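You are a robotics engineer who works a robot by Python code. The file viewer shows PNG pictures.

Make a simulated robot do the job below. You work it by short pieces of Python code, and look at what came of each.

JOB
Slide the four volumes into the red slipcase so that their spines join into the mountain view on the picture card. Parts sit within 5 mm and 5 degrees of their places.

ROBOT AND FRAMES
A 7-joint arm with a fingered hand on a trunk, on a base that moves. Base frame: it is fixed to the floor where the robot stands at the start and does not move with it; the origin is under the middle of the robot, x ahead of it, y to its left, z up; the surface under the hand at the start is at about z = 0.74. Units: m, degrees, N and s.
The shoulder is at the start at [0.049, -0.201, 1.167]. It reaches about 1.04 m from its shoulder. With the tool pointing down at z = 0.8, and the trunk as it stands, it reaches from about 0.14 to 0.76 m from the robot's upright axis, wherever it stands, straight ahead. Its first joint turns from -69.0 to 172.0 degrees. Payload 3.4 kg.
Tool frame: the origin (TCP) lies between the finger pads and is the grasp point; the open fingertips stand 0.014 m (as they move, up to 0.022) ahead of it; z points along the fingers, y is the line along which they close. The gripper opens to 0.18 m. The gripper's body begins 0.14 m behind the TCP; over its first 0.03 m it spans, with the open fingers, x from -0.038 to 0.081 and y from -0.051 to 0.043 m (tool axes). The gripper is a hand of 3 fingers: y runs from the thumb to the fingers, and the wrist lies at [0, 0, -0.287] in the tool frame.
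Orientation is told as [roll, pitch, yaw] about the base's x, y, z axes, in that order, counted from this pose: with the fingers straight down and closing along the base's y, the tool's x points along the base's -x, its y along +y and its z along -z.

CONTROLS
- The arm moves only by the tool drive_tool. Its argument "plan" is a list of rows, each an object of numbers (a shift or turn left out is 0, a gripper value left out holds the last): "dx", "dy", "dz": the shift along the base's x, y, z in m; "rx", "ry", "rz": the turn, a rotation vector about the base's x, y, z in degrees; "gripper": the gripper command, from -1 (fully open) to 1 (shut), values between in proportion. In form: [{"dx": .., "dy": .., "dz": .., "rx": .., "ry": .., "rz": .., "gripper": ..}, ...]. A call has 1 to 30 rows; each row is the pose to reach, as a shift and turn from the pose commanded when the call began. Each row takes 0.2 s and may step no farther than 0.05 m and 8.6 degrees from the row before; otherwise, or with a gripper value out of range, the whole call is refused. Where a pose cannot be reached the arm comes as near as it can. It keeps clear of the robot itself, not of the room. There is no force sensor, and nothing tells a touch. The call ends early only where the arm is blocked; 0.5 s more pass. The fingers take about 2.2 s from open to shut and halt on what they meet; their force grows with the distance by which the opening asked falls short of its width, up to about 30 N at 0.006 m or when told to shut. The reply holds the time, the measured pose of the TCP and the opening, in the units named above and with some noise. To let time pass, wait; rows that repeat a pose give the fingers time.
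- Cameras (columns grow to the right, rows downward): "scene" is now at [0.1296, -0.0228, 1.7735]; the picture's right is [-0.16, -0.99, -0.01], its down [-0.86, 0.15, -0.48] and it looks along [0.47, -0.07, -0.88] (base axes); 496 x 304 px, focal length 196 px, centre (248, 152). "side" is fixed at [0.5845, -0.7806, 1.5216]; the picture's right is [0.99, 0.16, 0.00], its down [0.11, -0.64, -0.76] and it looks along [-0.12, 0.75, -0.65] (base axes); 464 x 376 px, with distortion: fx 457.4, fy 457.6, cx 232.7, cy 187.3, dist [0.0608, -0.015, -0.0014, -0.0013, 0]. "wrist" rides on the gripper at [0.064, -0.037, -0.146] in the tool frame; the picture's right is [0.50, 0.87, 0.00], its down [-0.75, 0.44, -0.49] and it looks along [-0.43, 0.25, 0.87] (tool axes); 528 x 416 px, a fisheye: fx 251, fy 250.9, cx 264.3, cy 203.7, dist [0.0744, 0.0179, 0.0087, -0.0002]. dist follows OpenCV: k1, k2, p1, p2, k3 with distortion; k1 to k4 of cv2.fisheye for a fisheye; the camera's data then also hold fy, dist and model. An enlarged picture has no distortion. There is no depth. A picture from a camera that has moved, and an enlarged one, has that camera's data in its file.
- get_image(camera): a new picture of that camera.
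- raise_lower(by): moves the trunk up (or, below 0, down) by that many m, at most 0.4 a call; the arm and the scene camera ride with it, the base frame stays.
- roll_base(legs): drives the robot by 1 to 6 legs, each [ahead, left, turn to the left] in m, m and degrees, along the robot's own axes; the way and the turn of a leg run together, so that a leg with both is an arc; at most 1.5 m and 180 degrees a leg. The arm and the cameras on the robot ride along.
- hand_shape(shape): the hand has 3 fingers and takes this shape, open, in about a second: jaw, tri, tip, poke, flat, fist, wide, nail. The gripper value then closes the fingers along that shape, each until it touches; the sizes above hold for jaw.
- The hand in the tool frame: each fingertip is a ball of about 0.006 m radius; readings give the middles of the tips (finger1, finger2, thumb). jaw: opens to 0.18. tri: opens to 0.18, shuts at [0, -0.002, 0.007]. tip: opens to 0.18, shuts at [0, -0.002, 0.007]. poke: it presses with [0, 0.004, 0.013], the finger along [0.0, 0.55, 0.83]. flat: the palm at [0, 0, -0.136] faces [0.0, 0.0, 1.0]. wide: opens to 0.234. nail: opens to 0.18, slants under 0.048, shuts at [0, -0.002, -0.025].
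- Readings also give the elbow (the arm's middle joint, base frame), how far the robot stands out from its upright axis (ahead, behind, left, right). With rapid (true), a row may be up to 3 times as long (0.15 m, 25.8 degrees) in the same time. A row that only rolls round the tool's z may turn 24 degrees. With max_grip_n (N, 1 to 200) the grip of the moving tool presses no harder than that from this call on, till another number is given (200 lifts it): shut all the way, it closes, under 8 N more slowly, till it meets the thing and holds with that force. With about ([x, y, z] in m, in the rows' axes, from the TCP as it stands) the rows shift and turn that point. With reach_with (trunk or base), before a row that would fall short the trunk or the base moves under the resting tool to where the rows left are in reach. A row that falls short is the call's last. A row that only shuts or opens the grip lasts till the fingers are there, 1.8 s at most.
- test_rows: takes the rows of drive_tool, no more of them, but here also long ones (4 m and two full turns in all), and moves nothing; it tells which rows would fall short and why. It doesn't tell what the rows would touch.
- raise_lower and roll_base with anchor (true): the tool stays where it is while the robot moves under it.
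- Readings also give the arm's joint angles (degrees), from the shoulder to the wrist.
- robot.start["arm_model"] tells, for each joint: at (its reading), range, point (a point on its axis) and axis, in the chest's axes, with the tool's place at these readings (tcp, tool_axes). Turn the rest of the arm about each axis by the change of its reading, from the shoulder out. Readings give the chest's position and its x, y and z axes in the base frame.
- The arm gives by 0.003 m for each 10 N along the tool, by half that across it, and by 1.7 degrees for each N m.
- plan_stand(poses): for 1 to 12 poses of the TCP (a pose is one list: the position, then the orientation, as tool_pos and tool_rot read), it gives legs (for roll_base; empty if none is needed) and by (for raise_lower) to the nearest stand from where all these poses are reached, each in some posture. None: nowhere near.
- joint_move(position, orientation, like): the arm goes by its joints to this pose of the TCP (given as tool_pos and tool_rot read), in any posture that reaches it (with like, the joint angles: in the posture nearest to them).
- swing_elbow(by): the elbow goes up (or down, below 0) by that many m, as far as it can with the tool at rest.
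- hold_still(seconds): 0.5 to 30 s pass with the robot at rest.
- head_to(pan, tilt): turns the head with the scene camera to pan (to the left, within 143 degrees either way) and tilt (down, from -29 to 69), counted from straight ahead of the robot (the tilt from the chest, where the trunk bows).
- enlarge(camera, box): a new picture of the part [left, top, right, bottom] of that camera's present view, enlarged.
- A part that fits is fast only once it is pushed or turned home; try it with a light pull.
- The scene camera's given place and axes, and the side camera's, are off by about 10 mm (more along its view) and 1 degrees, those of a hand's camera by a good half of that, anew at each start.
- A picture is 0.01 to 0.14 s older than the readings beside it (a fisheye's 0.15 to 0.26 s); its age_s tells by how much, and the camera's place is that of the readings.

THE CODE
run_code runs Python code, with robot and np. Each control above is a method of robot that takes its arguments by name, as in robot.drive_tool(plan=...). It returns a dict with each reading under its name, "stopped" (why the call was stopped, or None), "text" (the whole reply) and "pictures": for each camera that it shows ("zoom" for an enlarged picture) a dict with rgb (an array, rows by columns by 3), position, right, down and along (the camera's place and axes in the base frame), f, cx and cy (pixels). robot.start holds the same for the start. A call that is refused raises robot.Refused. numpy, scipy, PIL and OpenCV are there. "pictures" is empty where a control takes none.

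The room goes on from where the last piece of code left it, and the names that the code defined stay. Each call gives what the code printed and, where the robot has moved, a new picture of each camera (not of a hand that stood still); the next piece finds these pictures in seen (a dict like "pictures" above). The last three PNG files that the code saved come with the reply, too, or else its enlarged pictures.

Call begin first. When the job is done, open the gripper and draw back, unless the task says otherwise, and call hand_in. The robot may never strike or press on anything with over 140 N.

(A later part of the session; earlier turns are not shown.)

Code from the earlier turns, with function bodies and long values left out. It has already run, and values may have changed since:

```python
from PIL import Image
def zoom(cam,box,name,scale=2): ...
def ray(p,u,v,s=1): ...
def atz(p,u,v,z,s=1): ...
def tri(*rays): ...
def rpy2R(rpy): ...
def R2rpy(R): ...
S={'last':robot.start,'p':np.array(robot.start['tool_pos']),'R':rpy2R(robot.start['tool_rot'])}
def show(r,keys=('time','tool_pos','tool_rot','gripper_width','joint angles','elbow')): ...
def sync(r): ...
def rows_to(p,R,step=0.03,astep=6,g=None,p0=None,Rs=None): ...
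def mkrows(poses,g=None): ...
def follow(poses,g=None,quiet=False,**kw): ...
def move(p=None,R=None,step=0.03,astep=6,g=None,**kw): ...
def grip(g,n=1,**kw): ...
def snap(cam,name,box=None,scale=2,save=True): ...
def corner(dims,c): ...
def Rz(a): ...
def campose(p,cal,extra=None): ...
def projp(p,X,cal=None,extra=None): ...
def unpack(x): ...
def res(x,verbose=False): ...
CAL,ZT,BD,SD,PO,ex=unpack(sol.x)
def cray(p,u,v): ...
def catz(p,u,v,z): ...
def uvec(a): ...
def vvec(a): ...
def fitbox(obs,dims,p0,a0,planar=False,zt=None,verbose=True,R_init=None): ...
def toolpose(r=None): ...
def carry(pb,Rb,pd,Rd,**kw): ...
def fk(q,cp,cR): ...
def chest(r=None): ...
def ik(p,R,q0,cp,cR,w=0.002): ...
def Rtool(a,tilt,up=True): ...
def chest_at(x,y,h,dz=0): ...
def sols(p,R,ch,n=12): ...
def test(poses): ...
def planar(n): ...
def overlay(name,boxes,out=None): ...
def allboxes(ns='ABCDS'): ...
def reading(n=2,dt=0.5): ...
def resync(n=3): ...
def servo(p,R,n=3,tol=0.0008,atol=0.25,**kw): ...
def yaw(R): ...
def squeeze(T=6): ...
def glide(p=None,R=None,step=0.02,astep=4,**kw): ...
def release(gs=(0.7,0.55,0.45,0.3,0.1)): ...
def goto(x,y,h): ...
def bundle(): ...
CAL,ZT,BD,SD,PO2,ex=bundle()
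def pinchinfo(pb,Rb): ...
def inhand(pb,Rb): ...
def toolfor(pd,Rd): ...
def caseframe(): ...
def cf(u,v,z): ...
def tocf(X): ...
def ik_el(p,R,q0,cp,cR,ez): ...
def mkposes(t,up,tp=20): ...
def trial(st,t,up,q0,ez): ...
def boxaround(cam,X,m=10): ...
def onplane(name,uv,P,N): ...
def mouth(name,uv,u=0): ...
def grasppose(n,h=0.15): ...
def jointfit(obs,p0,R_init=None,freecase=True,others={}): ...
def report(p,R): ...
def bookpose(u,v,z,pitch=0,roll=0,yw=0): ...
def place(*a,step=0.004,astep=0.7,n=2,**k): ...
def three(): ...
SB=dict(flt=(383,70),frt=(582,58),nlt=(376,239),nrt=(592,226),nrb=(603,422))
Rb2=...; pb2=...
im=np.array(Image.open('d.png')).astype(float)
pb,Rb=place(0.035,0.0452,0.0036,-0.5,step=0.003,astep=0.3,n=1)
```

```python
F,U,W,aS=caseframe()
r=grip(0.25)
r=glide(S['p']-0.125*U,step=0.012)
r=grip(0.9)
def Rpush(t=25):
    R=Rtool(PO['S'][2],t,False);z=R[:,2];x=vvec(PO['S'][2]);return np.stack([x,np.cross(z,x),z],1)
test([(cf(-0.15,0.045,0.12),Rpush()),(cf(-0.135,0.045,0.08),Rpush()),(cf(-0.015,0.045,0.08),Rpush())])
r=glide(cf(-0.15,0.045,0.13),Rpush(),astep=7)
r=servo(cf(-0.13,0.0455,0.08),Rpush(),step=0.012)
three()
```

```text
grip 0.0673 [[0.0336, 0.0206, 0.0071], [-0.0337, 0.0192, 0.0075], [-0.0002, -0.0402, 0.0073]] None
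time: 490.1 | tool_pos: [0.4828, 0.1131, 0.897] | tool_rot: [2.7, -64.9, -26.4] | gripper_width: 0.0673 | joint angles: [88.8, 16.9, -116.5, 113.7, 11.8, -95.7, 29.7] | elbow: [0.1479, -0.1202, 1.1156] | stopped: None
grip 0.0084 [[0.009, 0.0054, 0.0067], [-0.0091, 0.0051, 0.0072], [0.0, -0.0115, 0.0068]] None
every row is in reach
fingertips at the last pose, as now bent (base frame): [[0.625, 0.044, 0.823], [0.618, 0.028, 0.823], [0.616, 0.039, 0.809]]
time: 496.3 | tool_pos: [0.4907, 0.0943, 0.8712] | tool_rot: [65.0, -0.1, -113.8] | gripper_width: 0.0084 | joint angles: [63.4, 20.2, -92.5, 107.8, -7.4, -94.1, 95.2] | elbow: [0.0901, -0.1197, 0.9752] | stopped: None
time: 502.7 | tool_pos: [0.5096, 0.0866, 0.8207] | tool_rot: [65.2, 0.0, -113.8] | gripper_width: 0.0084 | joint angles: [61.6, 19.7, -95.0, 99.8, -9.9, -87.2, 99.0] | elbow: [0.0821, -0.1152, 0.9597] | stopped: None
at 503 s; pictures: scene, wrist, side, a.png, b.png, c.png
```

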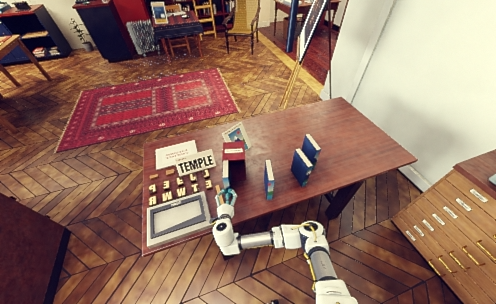

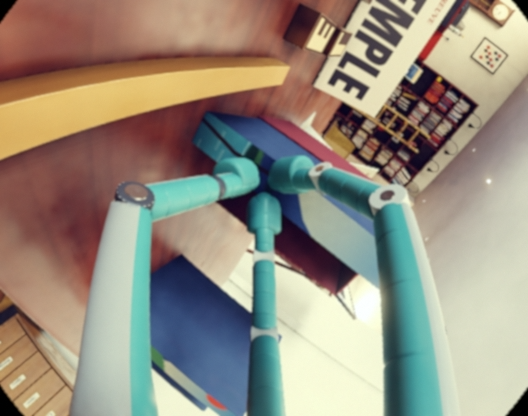

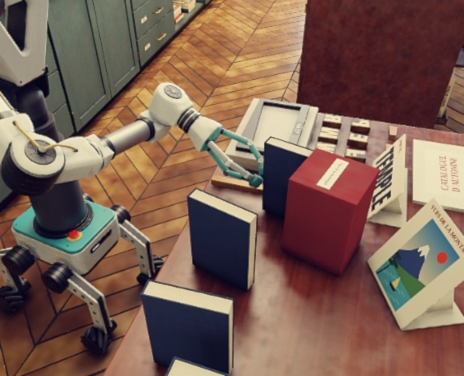

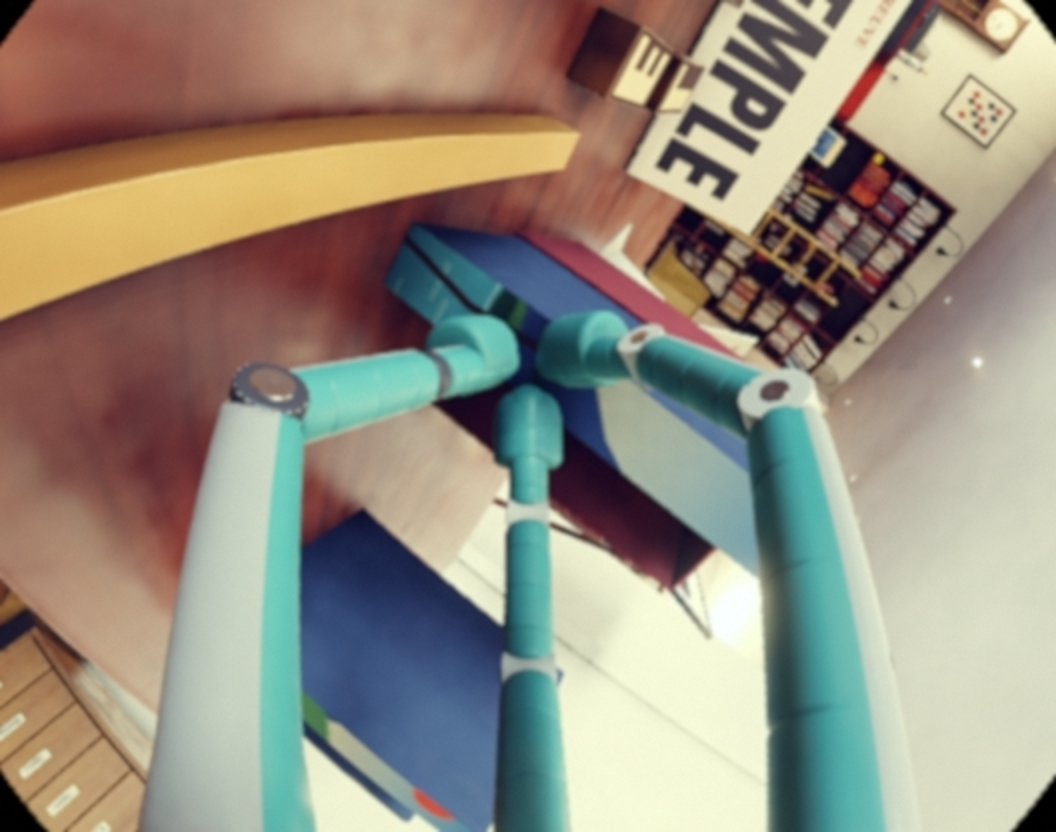

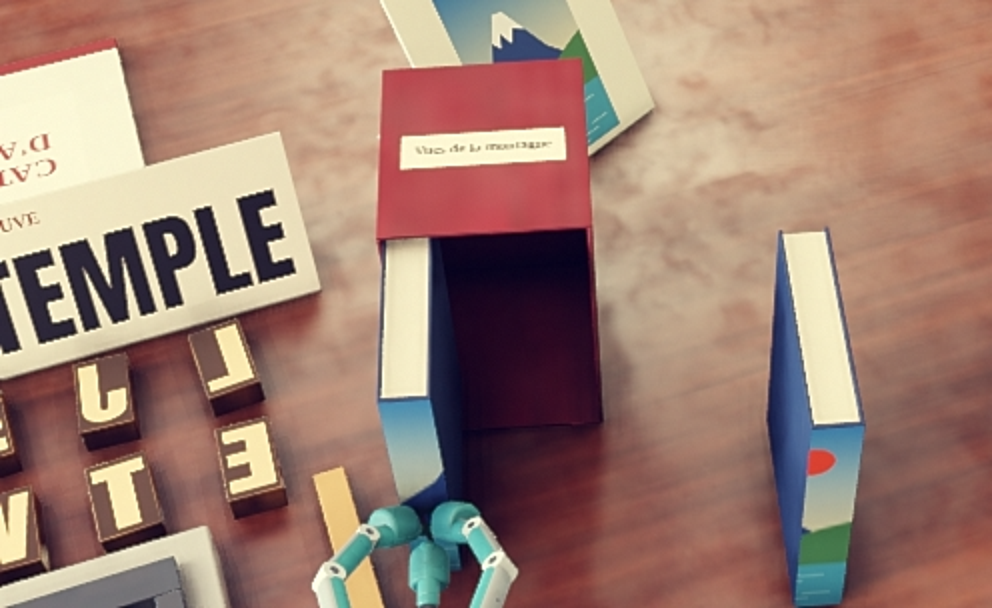

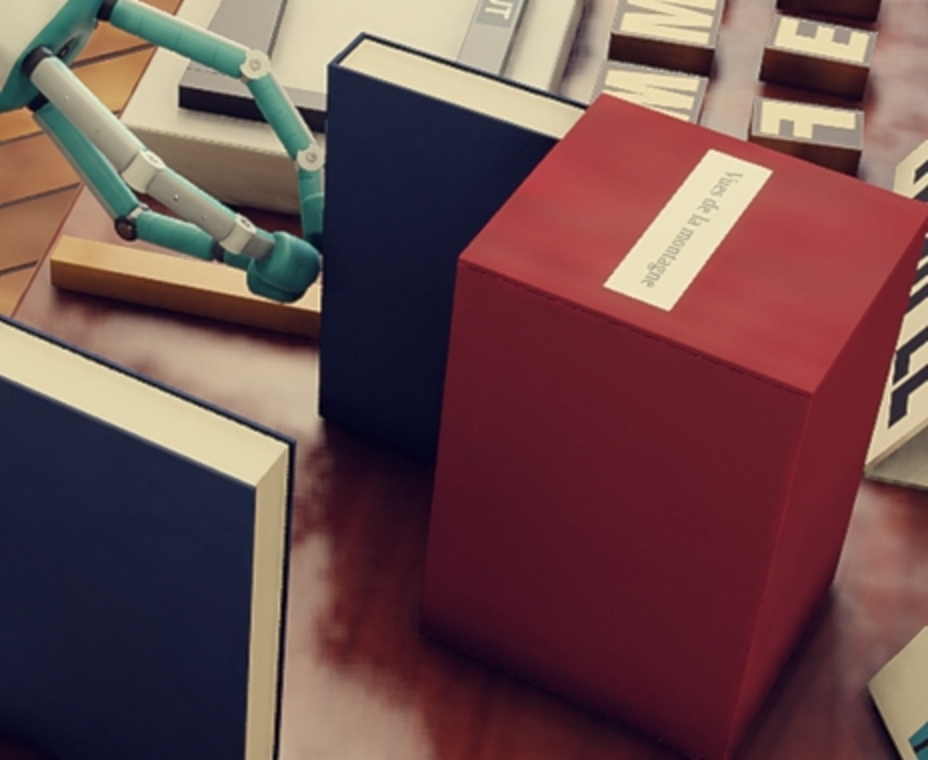

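```python
r=glide(cf(-0.08,0.0445,0.08),step=0.003);print(r['fingertips'],tocf(r['tool_pos']))
three()
```

```text
time: 508.3 | tool_pos: [0.5538, 0.066, 0.8203] | tool_rot: [65.2, -0.2, -113.7] | gripper_width: 0.009 | joint angles: [63.4, 18.7, -93.7, 92.2, -8.0, -80.2, 98.4] | elbow: [0.0938, -0.1126, 0.9738] | stopped: None
[[0.0096, 0.0063, 0.0077], [-0.0103, 0.0062, 0.007], [0.0, -0.0115, 0.0068]] [-0.0815  0.0441  0.0794]
at 508 s; pictures: scene, wrist, side, a.png, b.png, c.png
```

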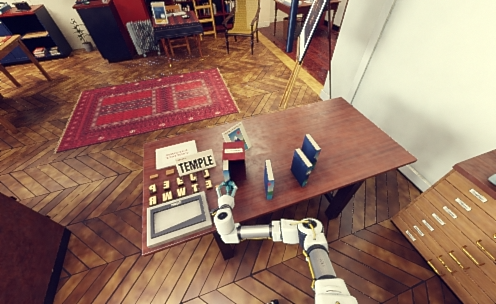

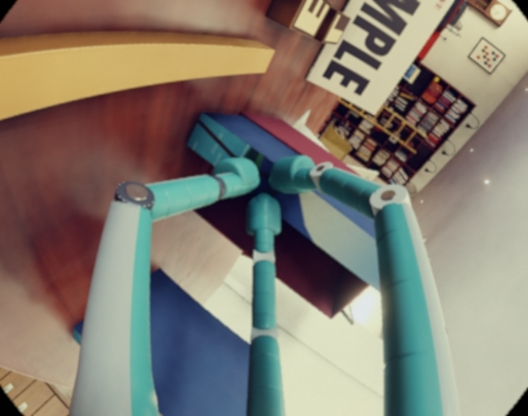

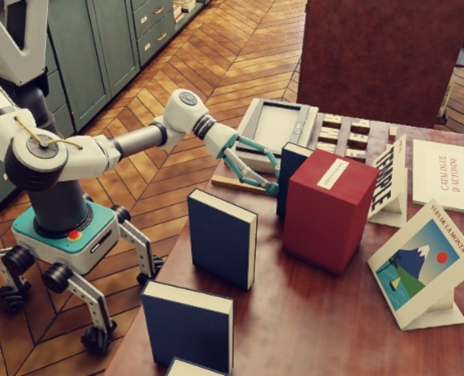

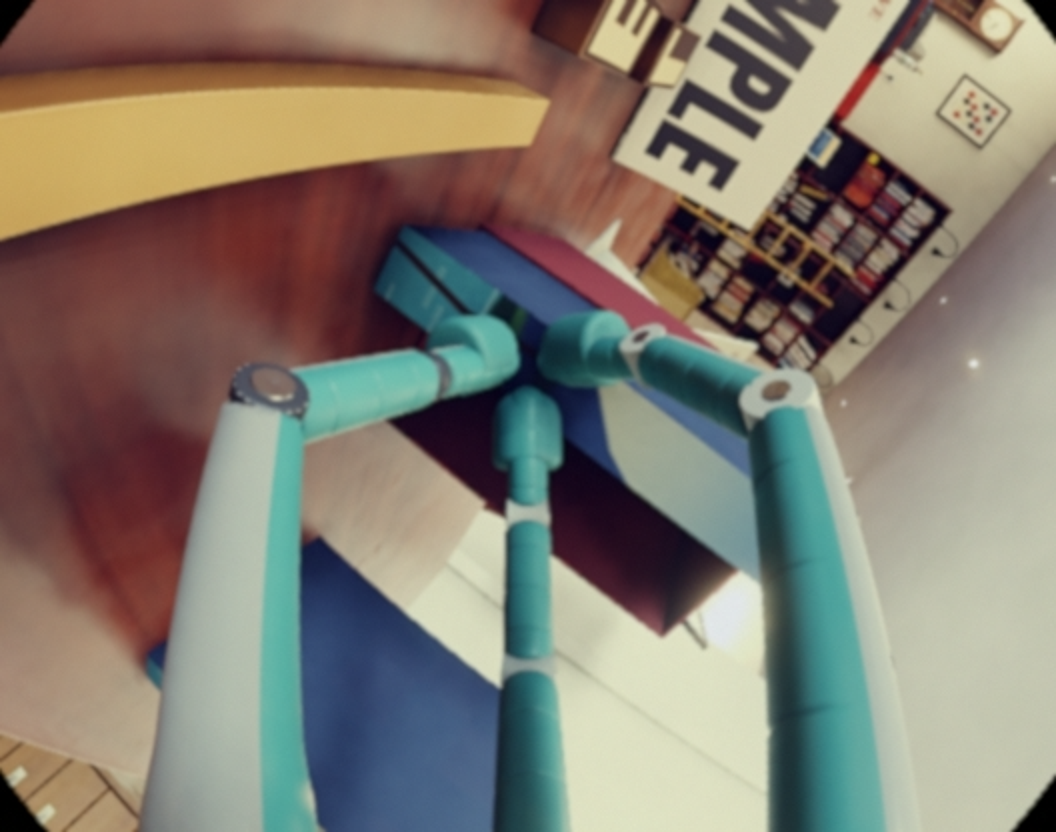

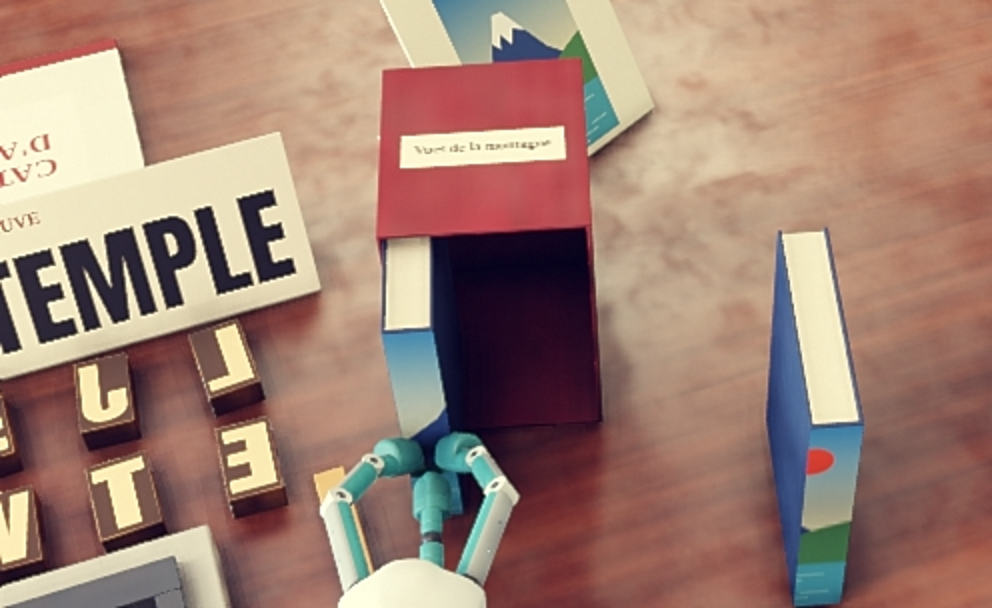

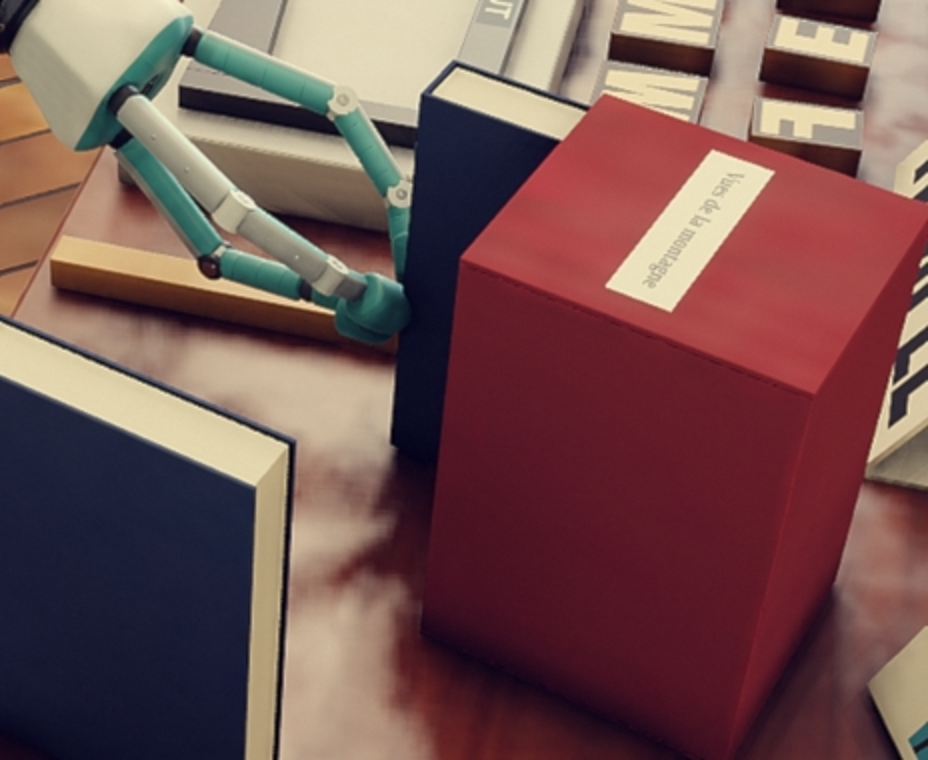

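```python
r=glide(cf(-0.027,0.0455,0.08),step=0.003);print(r['fingertips'],tocf(r['tool_pos']))
three()
```

```text
time: 514.0 | tool_pos: [0.6027, 0.0458, 0.8207] | tool_rot: [65.2, -0.1, -113.7] | gripper_width: 0.0082 | joint angles: [65.6, 16.6, -92.6, 83.0, -5.6, -72.8, 97.4] | elbow: [0.1082, -0.101, 0.9816] | stopped: None
[[0.0101, 0.0047, 0.0078], [-0.0103, 0.0062, 0.007], [0.0, -0.0115, 0.0068]] [-0.0286  0.0454  0.0798]
at 514 s; pictures: scene, wrist, side, a.png, b.png, c.png
```

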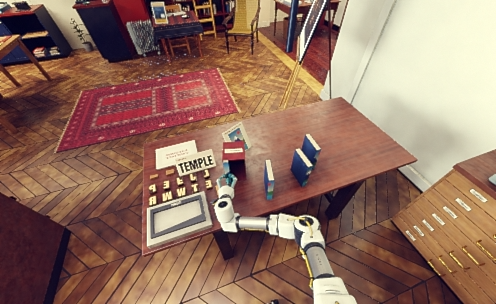

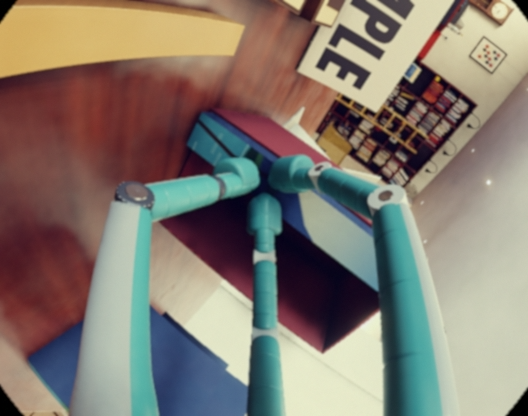

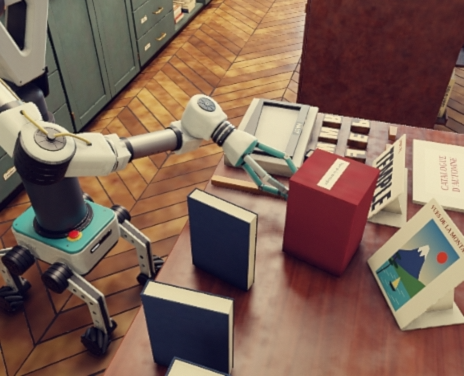

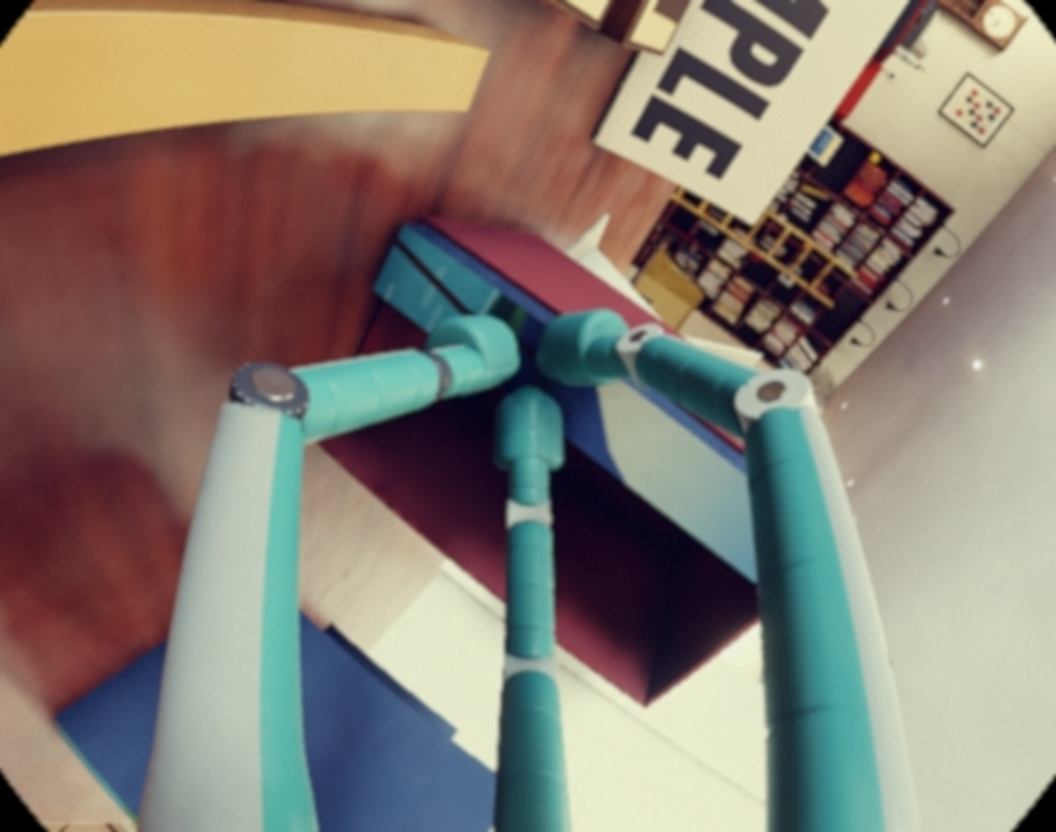

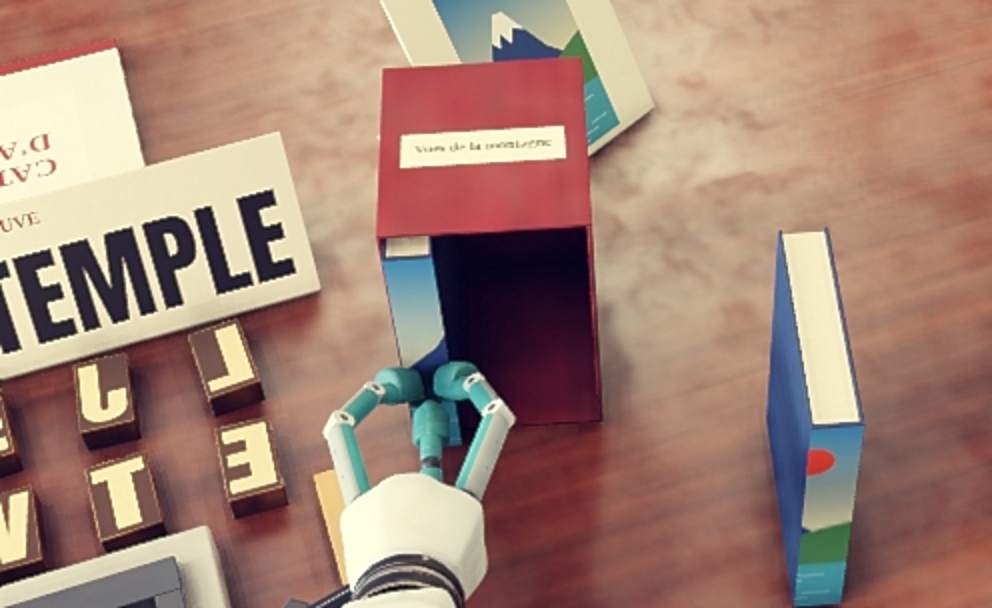

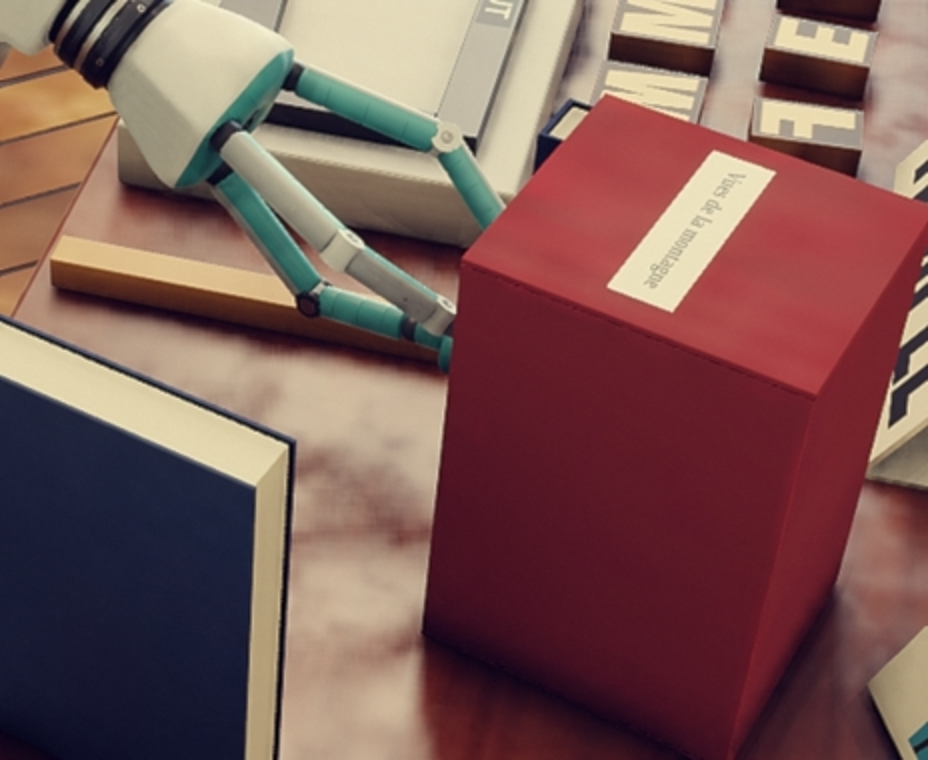

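```python
from scipy import ndimage
def label():
    p=snap('side','lab',[300,140,370,200],save=False);im=p['rgb'].astype(float)
    g=im[...,1];red=(im[...,0]>1.8*im[...,1])&(im[...,0]>70)
    m=ndimage.binary_fill_holes(g>110);lab,n=ndimage.label(m)
    uv=projp(dict(p,s=1),np.array([[PO['S'][0],PO['S'][1],ZT+SD[2]]]))[0]
    k=lab[int(uv[1]),int(uv[0])]
    cy,cx=ndimage.center_of_mass(lab==k)
    return tocf(catz(dict(p,s=1),cx,cy,ZT+SD[2]))[:2]*1000
def pushhome(v,u0,u1,z=0.08,du=0.002,stop=1.2):
    l0=label();print('label',l0)
    u=u0
    while u<u1-1e-6:
        u+=du
        r=move(cf(u,v,z),step=0.001,quiet=True)
        l=label();print(round(u*1000,1),(tocf(r['tool_pos'])*1000).round(1),(l-l0).round(2))
        if l[0]-l0[0]>stop: break
pushhome(0.0455,-0.027,-0.007)
three()
```

```text
label [67.664  -1.0599]
-25.0 [-26.2  45.4  79.2] [ 0.09 -0.02]
-23.0 [-24.8  45.4  80.2] [ 0.21 -0.  ]
-21.0 [-22.2  45.5  80.7] [ 0.33 -0.  ]
-19.0 [-19.   44.9  80.3] [ 0.48 -0.01]
-17.0 [-18.3  46.   78.6] [ 0.52 -0.  ]
-15.0 [-16.3  46.1  80.2] [0.97 0.07]
-13.0 [-14.9  45.1  79.8] [2.87 0.14]
at 521 s; pictures: scene, wrist, side, a.png, b.png, c.png
```

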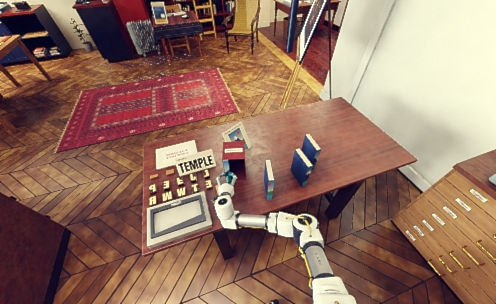

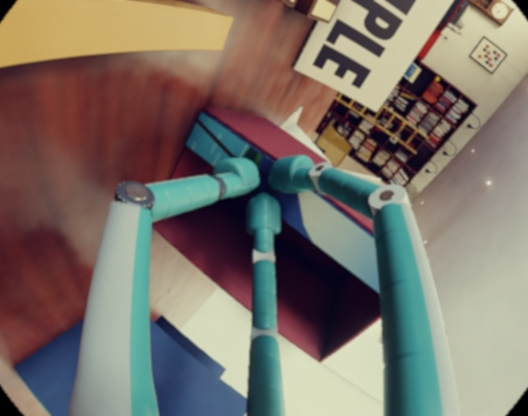

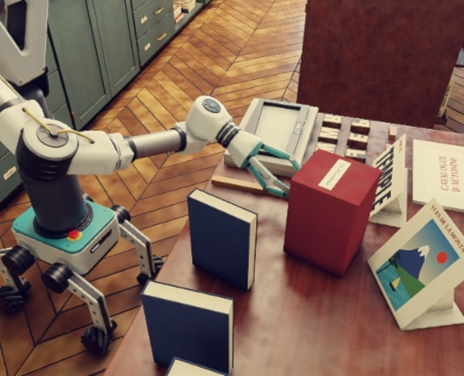

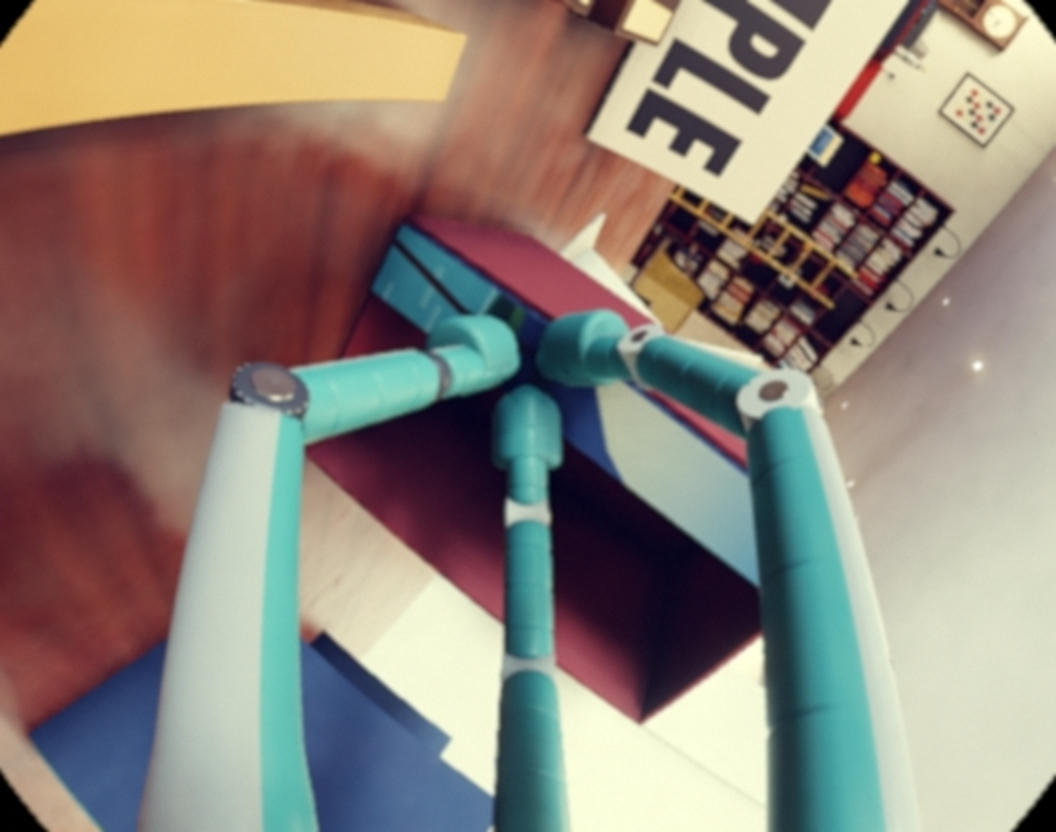

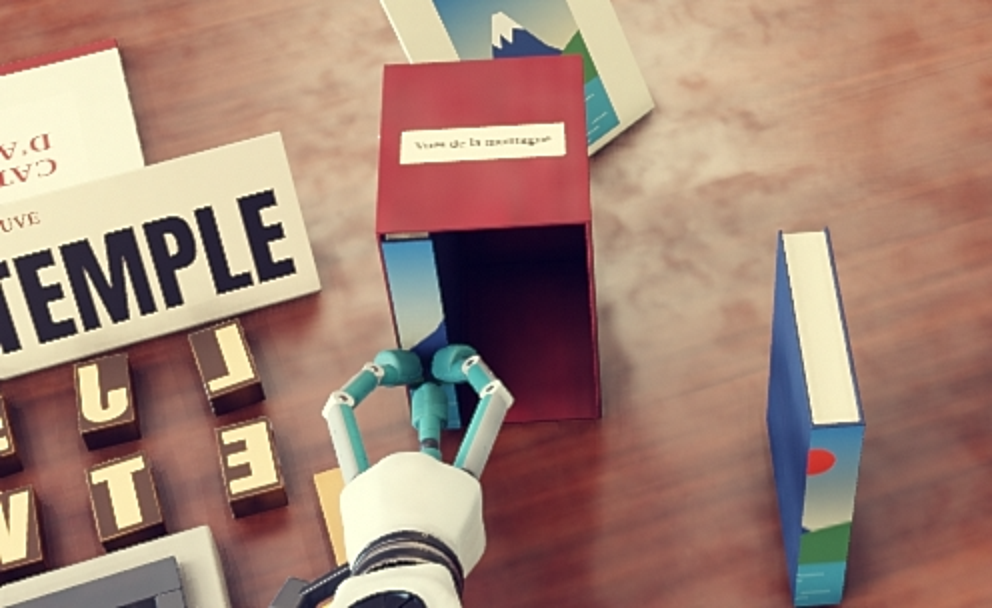

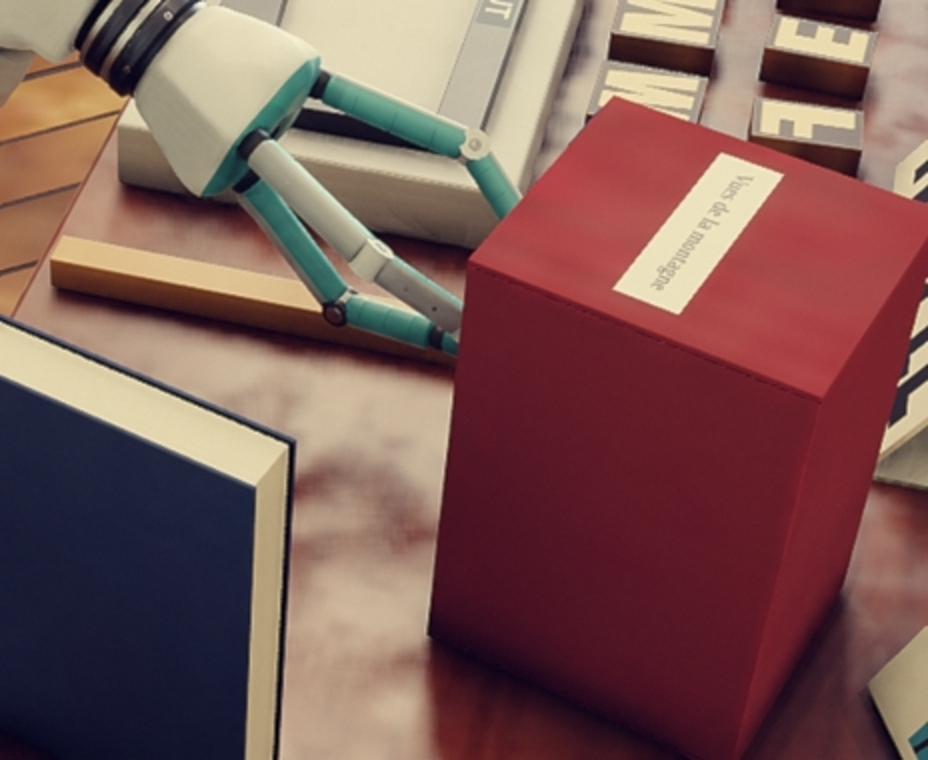

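```python
PO['S'][:2]+=0.004*uvec(PO['S'][2])[:2]
def lookmouth(v=0.037):
    r=glide(cf(-0.10,v,0.12),step=0.012)
    Rc=Rtool(PO['S'][2],25,False)
    r=glide(cf(-0.10,v,0.12),Rc,astep=7)
    r=grip(-0.8)
    robot.hold_still(seconds=1);resync()
    snap('wrist','a',boxaround('wrist',[cf(0,v_,z) for v_ in(-.064,.064) for z in (0,.207)]))
    snap('scene','b',[205,135,265,200]);snap('side','c',[255,135,395,285])
lookmouth()
```

```text
time: 523.5 | tool_pos: [0.5376, 0.0661, 0.8606] | tool_rot: [65.2, -0.1, -113.7] | gripper_width: 0.009 | joint angles: [65.3, 20.9, -92.3, 99.9, -5.7, -85.3, 95.8] | elbow: [0.0913, -0.1247, 0.9846] | stopped: None
time: 528.0 | tool_pos: [0.5375, 0.0656, 0.8607] | tool_rot: [0.6, -64.6, -24.2] | gripper_width: 0.009 | joint angles: [88.4, 18.8, -119.4, 102.9, 10.0, -83.2, 28.9] | elbow: [0.1398, -0.13, 1.1116] | stopped: None
grip 0.16 [[0.0754, 0.0429, 0.0071], [-0.075, 0.0432, 0.0072], [0.0007, -0.087, 0.0066]] None
at 532 s; pictures: scene, wrist, side, a.png, b.png, c.png
```

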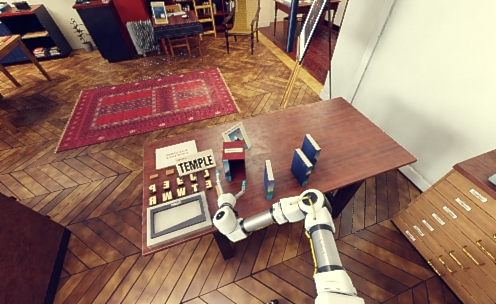

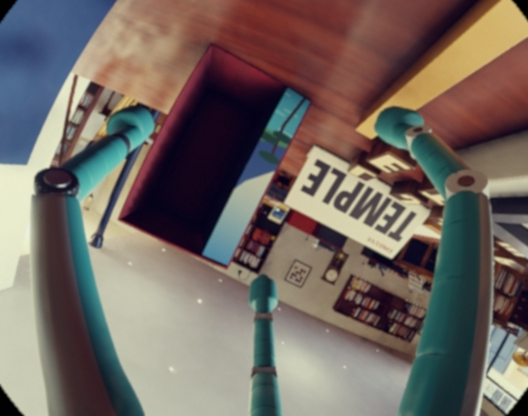

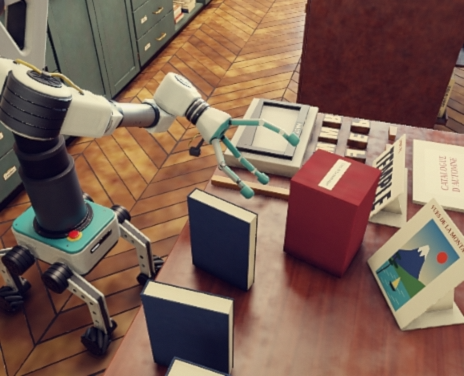

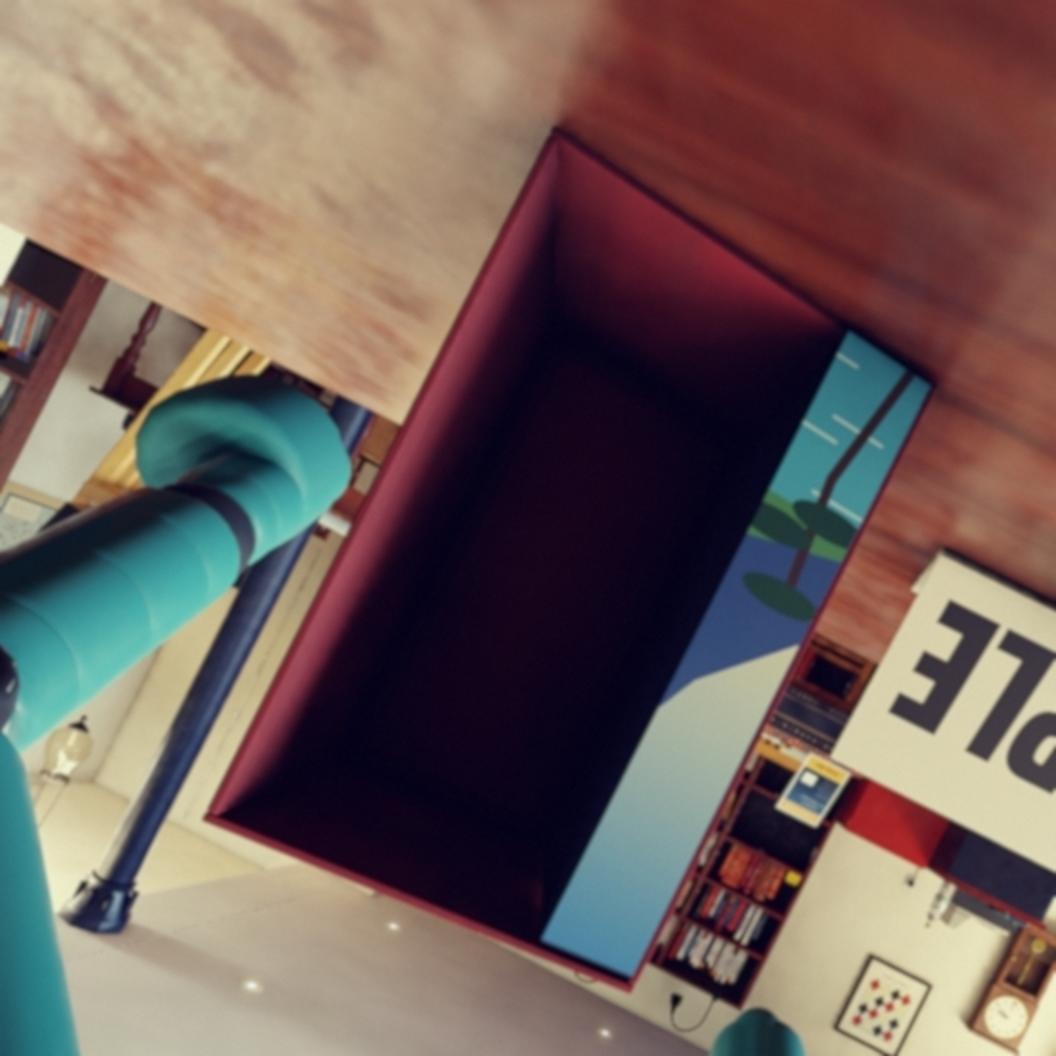

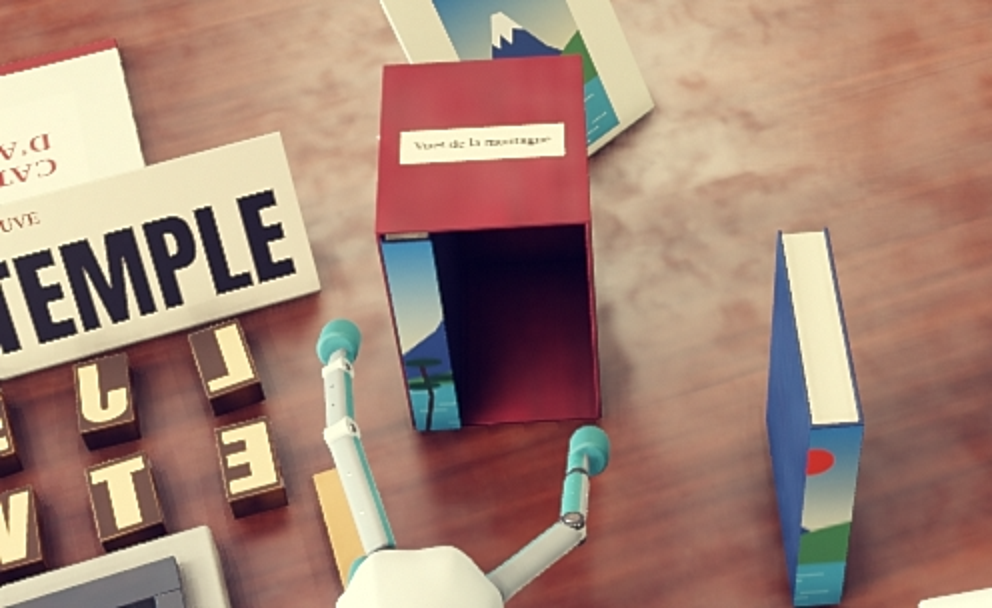

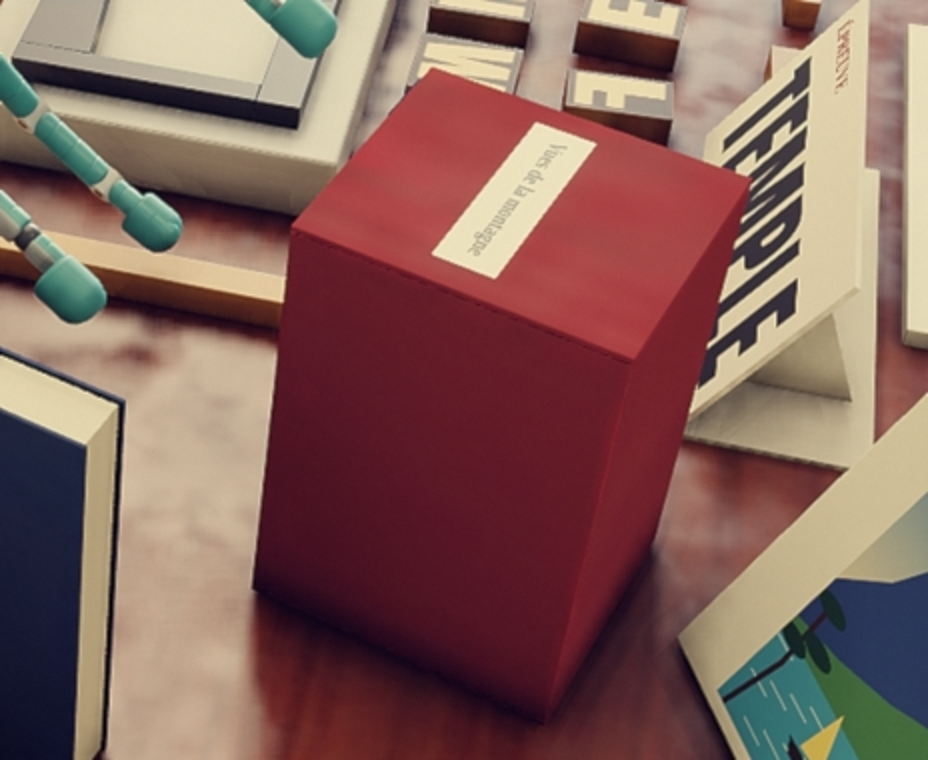

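```python
p1,R1=jointfit({'a':{'X':dict(nrb=(850,329),nlb=(933,385),nrt=(541,941),nlt=(630,978)),'S':dict(nrb=(555,125),nrt=(203,818),nlt=(633,993),nlb=(939,385))},
'b':{'X':dict(nlt=(383,241),nrt=(432,238),nlb=(417,432),nrb=(462,429)),'S':dict(flt=(384,66),frt=(582,55),nlt=(376,233),nrt=(592,221),nrb=(602,418))},
'c':{'S':dict(nlt=(433,68),nrt=(291,226),frt=(632,362),flt=(750,181),nrb=(252,588),frb=(545,722))}},cf(0.065,0.045,0.003))
for uv in ((850,329),(933,385),(541,941),(630,978)): print(mouth('a',uv,-0.005)*1000)
aS=PO['S'][2];Rc_=Rtool(aS,25,False)
r=grip(0.2)
def gotobook(n):
    g,R=grasppose(n);u=uvec(PO[n][2])
    way=[(cf(-0.14,0.0,0.33),Rc_),(g-0.06*u+[0,0,0.18],R),(g-0.12*u+[0,0,0.12],R),(g-0.115*u,R),(g,R),(g+[0,0,0.23],R)]
    test(way)
    for w in way[:3]: glide(*w,step=0.03)
    servo(*way[3],step=0.02)
    return g,R
gA,RA=gotobook('A')
p=snap('wrist','a');overlay('a',allboxes('ADB'))
p=snap('scene','b',[250,125,340,215]);overlay('b',allboxes('ADB'))
```

```text
a rms 0.67 []
  b rms 0.56 []
  c rms 1.27 []
case [  0.6766  -0.0367 -24.2621]
book rpy rel case [0.03 0.65 0.86] centre [64.5 46.7  2.7]
   flt [136.1  62.  201. ]   frt [136.5  33.2 201. ]   flb [133.8  62.1   1.9]   frb [134.3  33.3   1.9]   nlt [ -3.   59.9 202.6]   nlb [-5.2 60.   3.5]
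[-5.     31.2788  3.344 ]
[-5.     60.9378  3.3272]
[ -5.      31.297  201.8479]
[ -5.      59.9601 201.9992]
grip 0.0722 [[0.037, 0.0209, 0.0066], [-0.0372, 0.0213, 0.0071], [-0.0003, -0.0425, 0.0071]] None
every row is in reach
fingertips at the last pose, as now bent (base frame): [[0.441, -0.33, 1.087], [0.472, -0.334, 1.153], [0.449, -0.395, 1.12]]
time: 536.8 | tool_pos: [0.4853, 0.0497, 1.0708] | tool_rot: [-0.4, -65.0, -23.6] | gripper_width: 0.0722 | joint angles: [106.4, 27.7, -106.5, 123.9, 28.8, -94.0, 18.0] | elbow: [0.1067, -0.1766, 1.226] | stopped: None
time: 541.7 | tool_pos: [0.3882, -0.3458, 1.0726] | tool_rot: [-0.9, -65.3, -5.9] | gripper_width: 0.0722 | joint angles: [109.8, 85.7, -108.3, 116.6, 47.2, -28.9, -43.5] | elbow: [-0.2383, -0.3098, 1.1775] | stopped: None
time: 543.2 | tool_pos: [0.3279, -0.3395, 1.0149] | tool_rot: [-1.0, -65.3, -6.0] | gripper_width: 0.0722 | joint angles: [104.5, 94.8, -111.5, 122.8, 33.8, -23.3, -36.3] | elbow: [-0.2927, -0.2974, 1.1571] | stopped: None
time: 550.9 | tool_pos: [0.3322, -0.34, 0.8914] | tool_rot: [-0.4, -64.7, -6.4] | gripper_width: 0.0722 | joint angles: [98.1, 88.1, -123.8, 103.1, -43.9, -8.0, 38.9] | elbow: [-0.2562, -0.3081, 1.1571] | stopped: None
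at 551 s; pictures: scene, wrist, side, a.png, b.png
```

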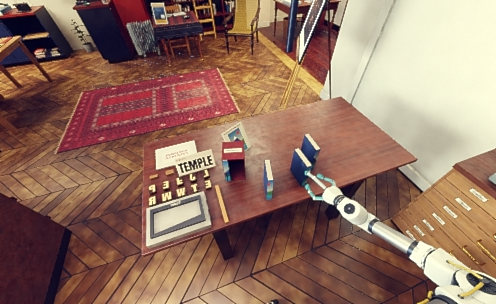

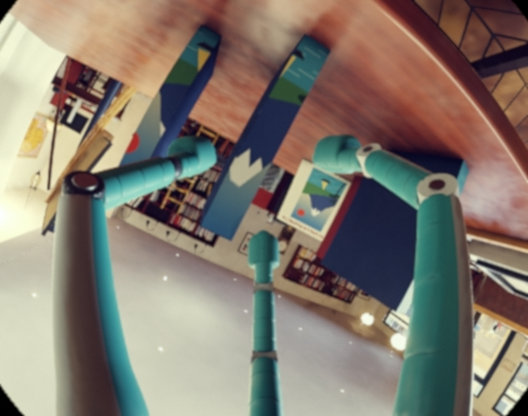

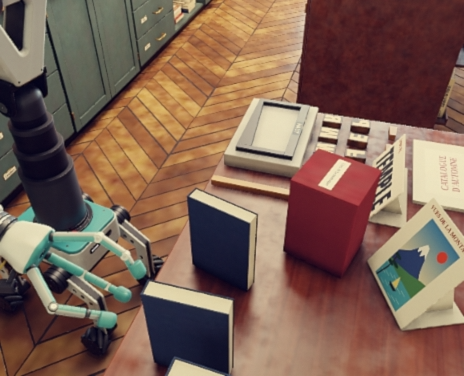

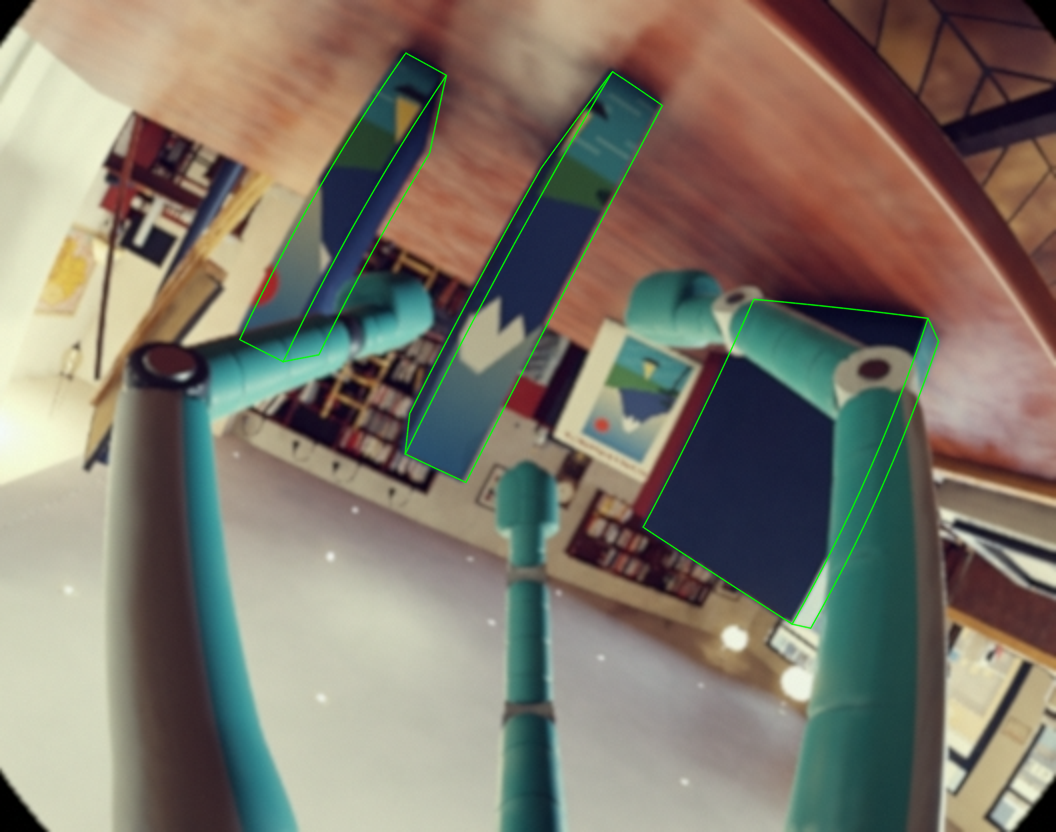

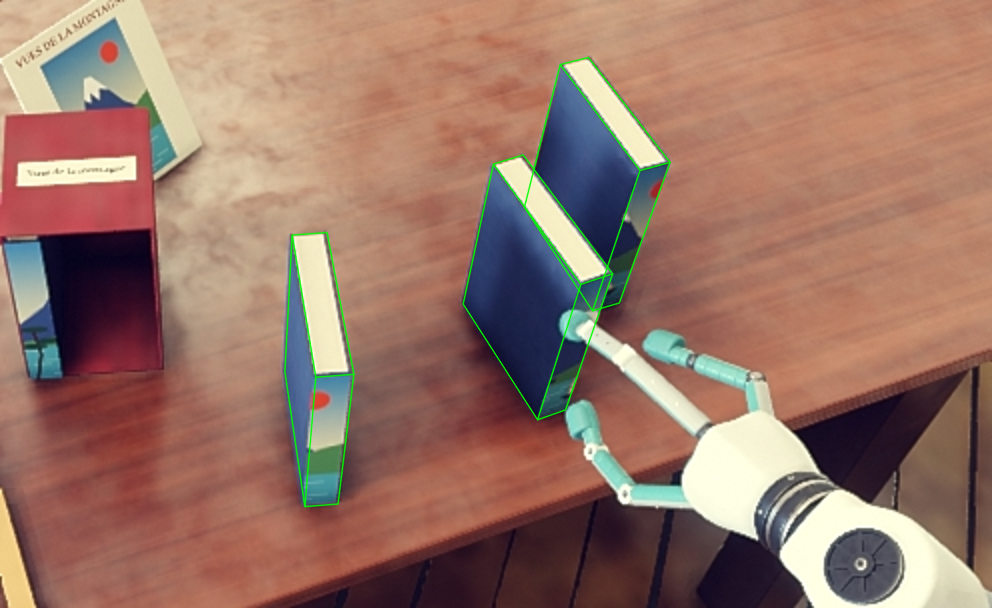

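```python
r=robot.swing_elbow(by=-0.12);robot.hold_still(seconds=1);resync();show(S['last'])
def pick(n,g,R):
    r=glide(g+0.001*vvec(PO[n][2]),R,step=0.01)
    r=servo(g,R,n=2)
    snap('wrist','a');overlay('a',allboxes(n))
    squeeze(6)
    r=move(S['p']+[0,0,0.015],step=0.003);print(r['fingertips'])
    r=robot.hold_still(seconds=4);show(r);print(r['fingertips'])
    snap('wrist','b');snap('scene','c',[250,125,340,215])
pick('A',gA,RA)
```

```text
time: 557.2 | tool_pos: [0.3322, -0.3371, 0.8926] | tool_rot: [-0.5, -65.1, -6.7] | gripper_width: 0.0722 | joint angles: [98.1, 90.6, -121.3, 108.8, -25.4, -10.5, 19.3] | elbow: [-0.2666, -0.3079, 1.1352] | stopped: None
time: 562.1 | tool_pos: [0.4462, -0.3514, 0.895] | tool_rot: [0.1, -65.0, -7.2] | gripper_width: 0.0722 | joint angles: [96.8, 73.7, -118.6, 92.8, -21.1, -9.2, 23.5] | elbow: [-0.1535, -0.3174, 1.1331] | stopped: None
time: 565.8 | tool_pos: [0.4464, -0.3512, 0.8914] | tool_rot: [0.2, -64.9, -6.8] | gripper_width: 0.0722 | joint angles: [94.7, 74.0, -116.3, 92.2, -22.5, -8.1, 24.2] | elbow: [-0.155, -0.3144, 1.1316] | stopped: None
grip 0.0509 [[0.0288, 0.0157, 0.0074], [-0.0285, 0.016, 0.007], [0.0004, -0.0317, 0.0077]] None
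grip 0.0328 [[0.0176, 0.0102, 0.0073], [-0.0117, 0.0089, 0.0076], [0.0006, -0.0311, 0.0077]] None
0.0313 [[0.0047, 0.0068, 0.0034], [-0.0021, 0.006, 0.0044], [0.001, -0.03, 0.0057]]
0.0326 [[0.0051, 0.0056, 0.0046], [-0.0027, 0.0053, 0.0052], [-0.0009, -0.0313, 0.0058]]
0.032 [[0.0051, 0.0056, 0.0046], [-0.0027, 0.0053, 0.0052], [-0.0009, -0.0313, 0.0058]]
time: 576.4 | tool_pos: [0.4484, -0.3508, 0.9061] | tool_rot: [0.8, -64.9, -7.2] | gripper_width: 0.032 | joint angles: [102.0, 74.1, -123.1, 93.9, -18.2, -8.6, 21.7] | elbow: [-0.1564, -0.318, 1.1458] | stopped: None
[[0.0084, 0.0031, 0.0047], [0.0003, 0.0045, 0.005], [0.0002, -0.0338, 0.0059]]
time: 580.4 | tool_pos: [0.4483, -0.3511, 0.9062] | tool_rot: [0.8, -64.9, -7.2] | gripper_width: 0.0316 | joint angles: [101.9, 74.1, -123.0, 93.9, -18.2, -8.6, 21.7] | elbow: [-0.1564, -0.318, 1.1458] | stopped: None
[[0.0084, 0.0031, 0.0047], [0.0003, 0.0045, 0.005], [0.0002, -0.0338, 0.0059]]
at 580 s; pictures: scene, wrist, side, a.png, b.png, c.png
```

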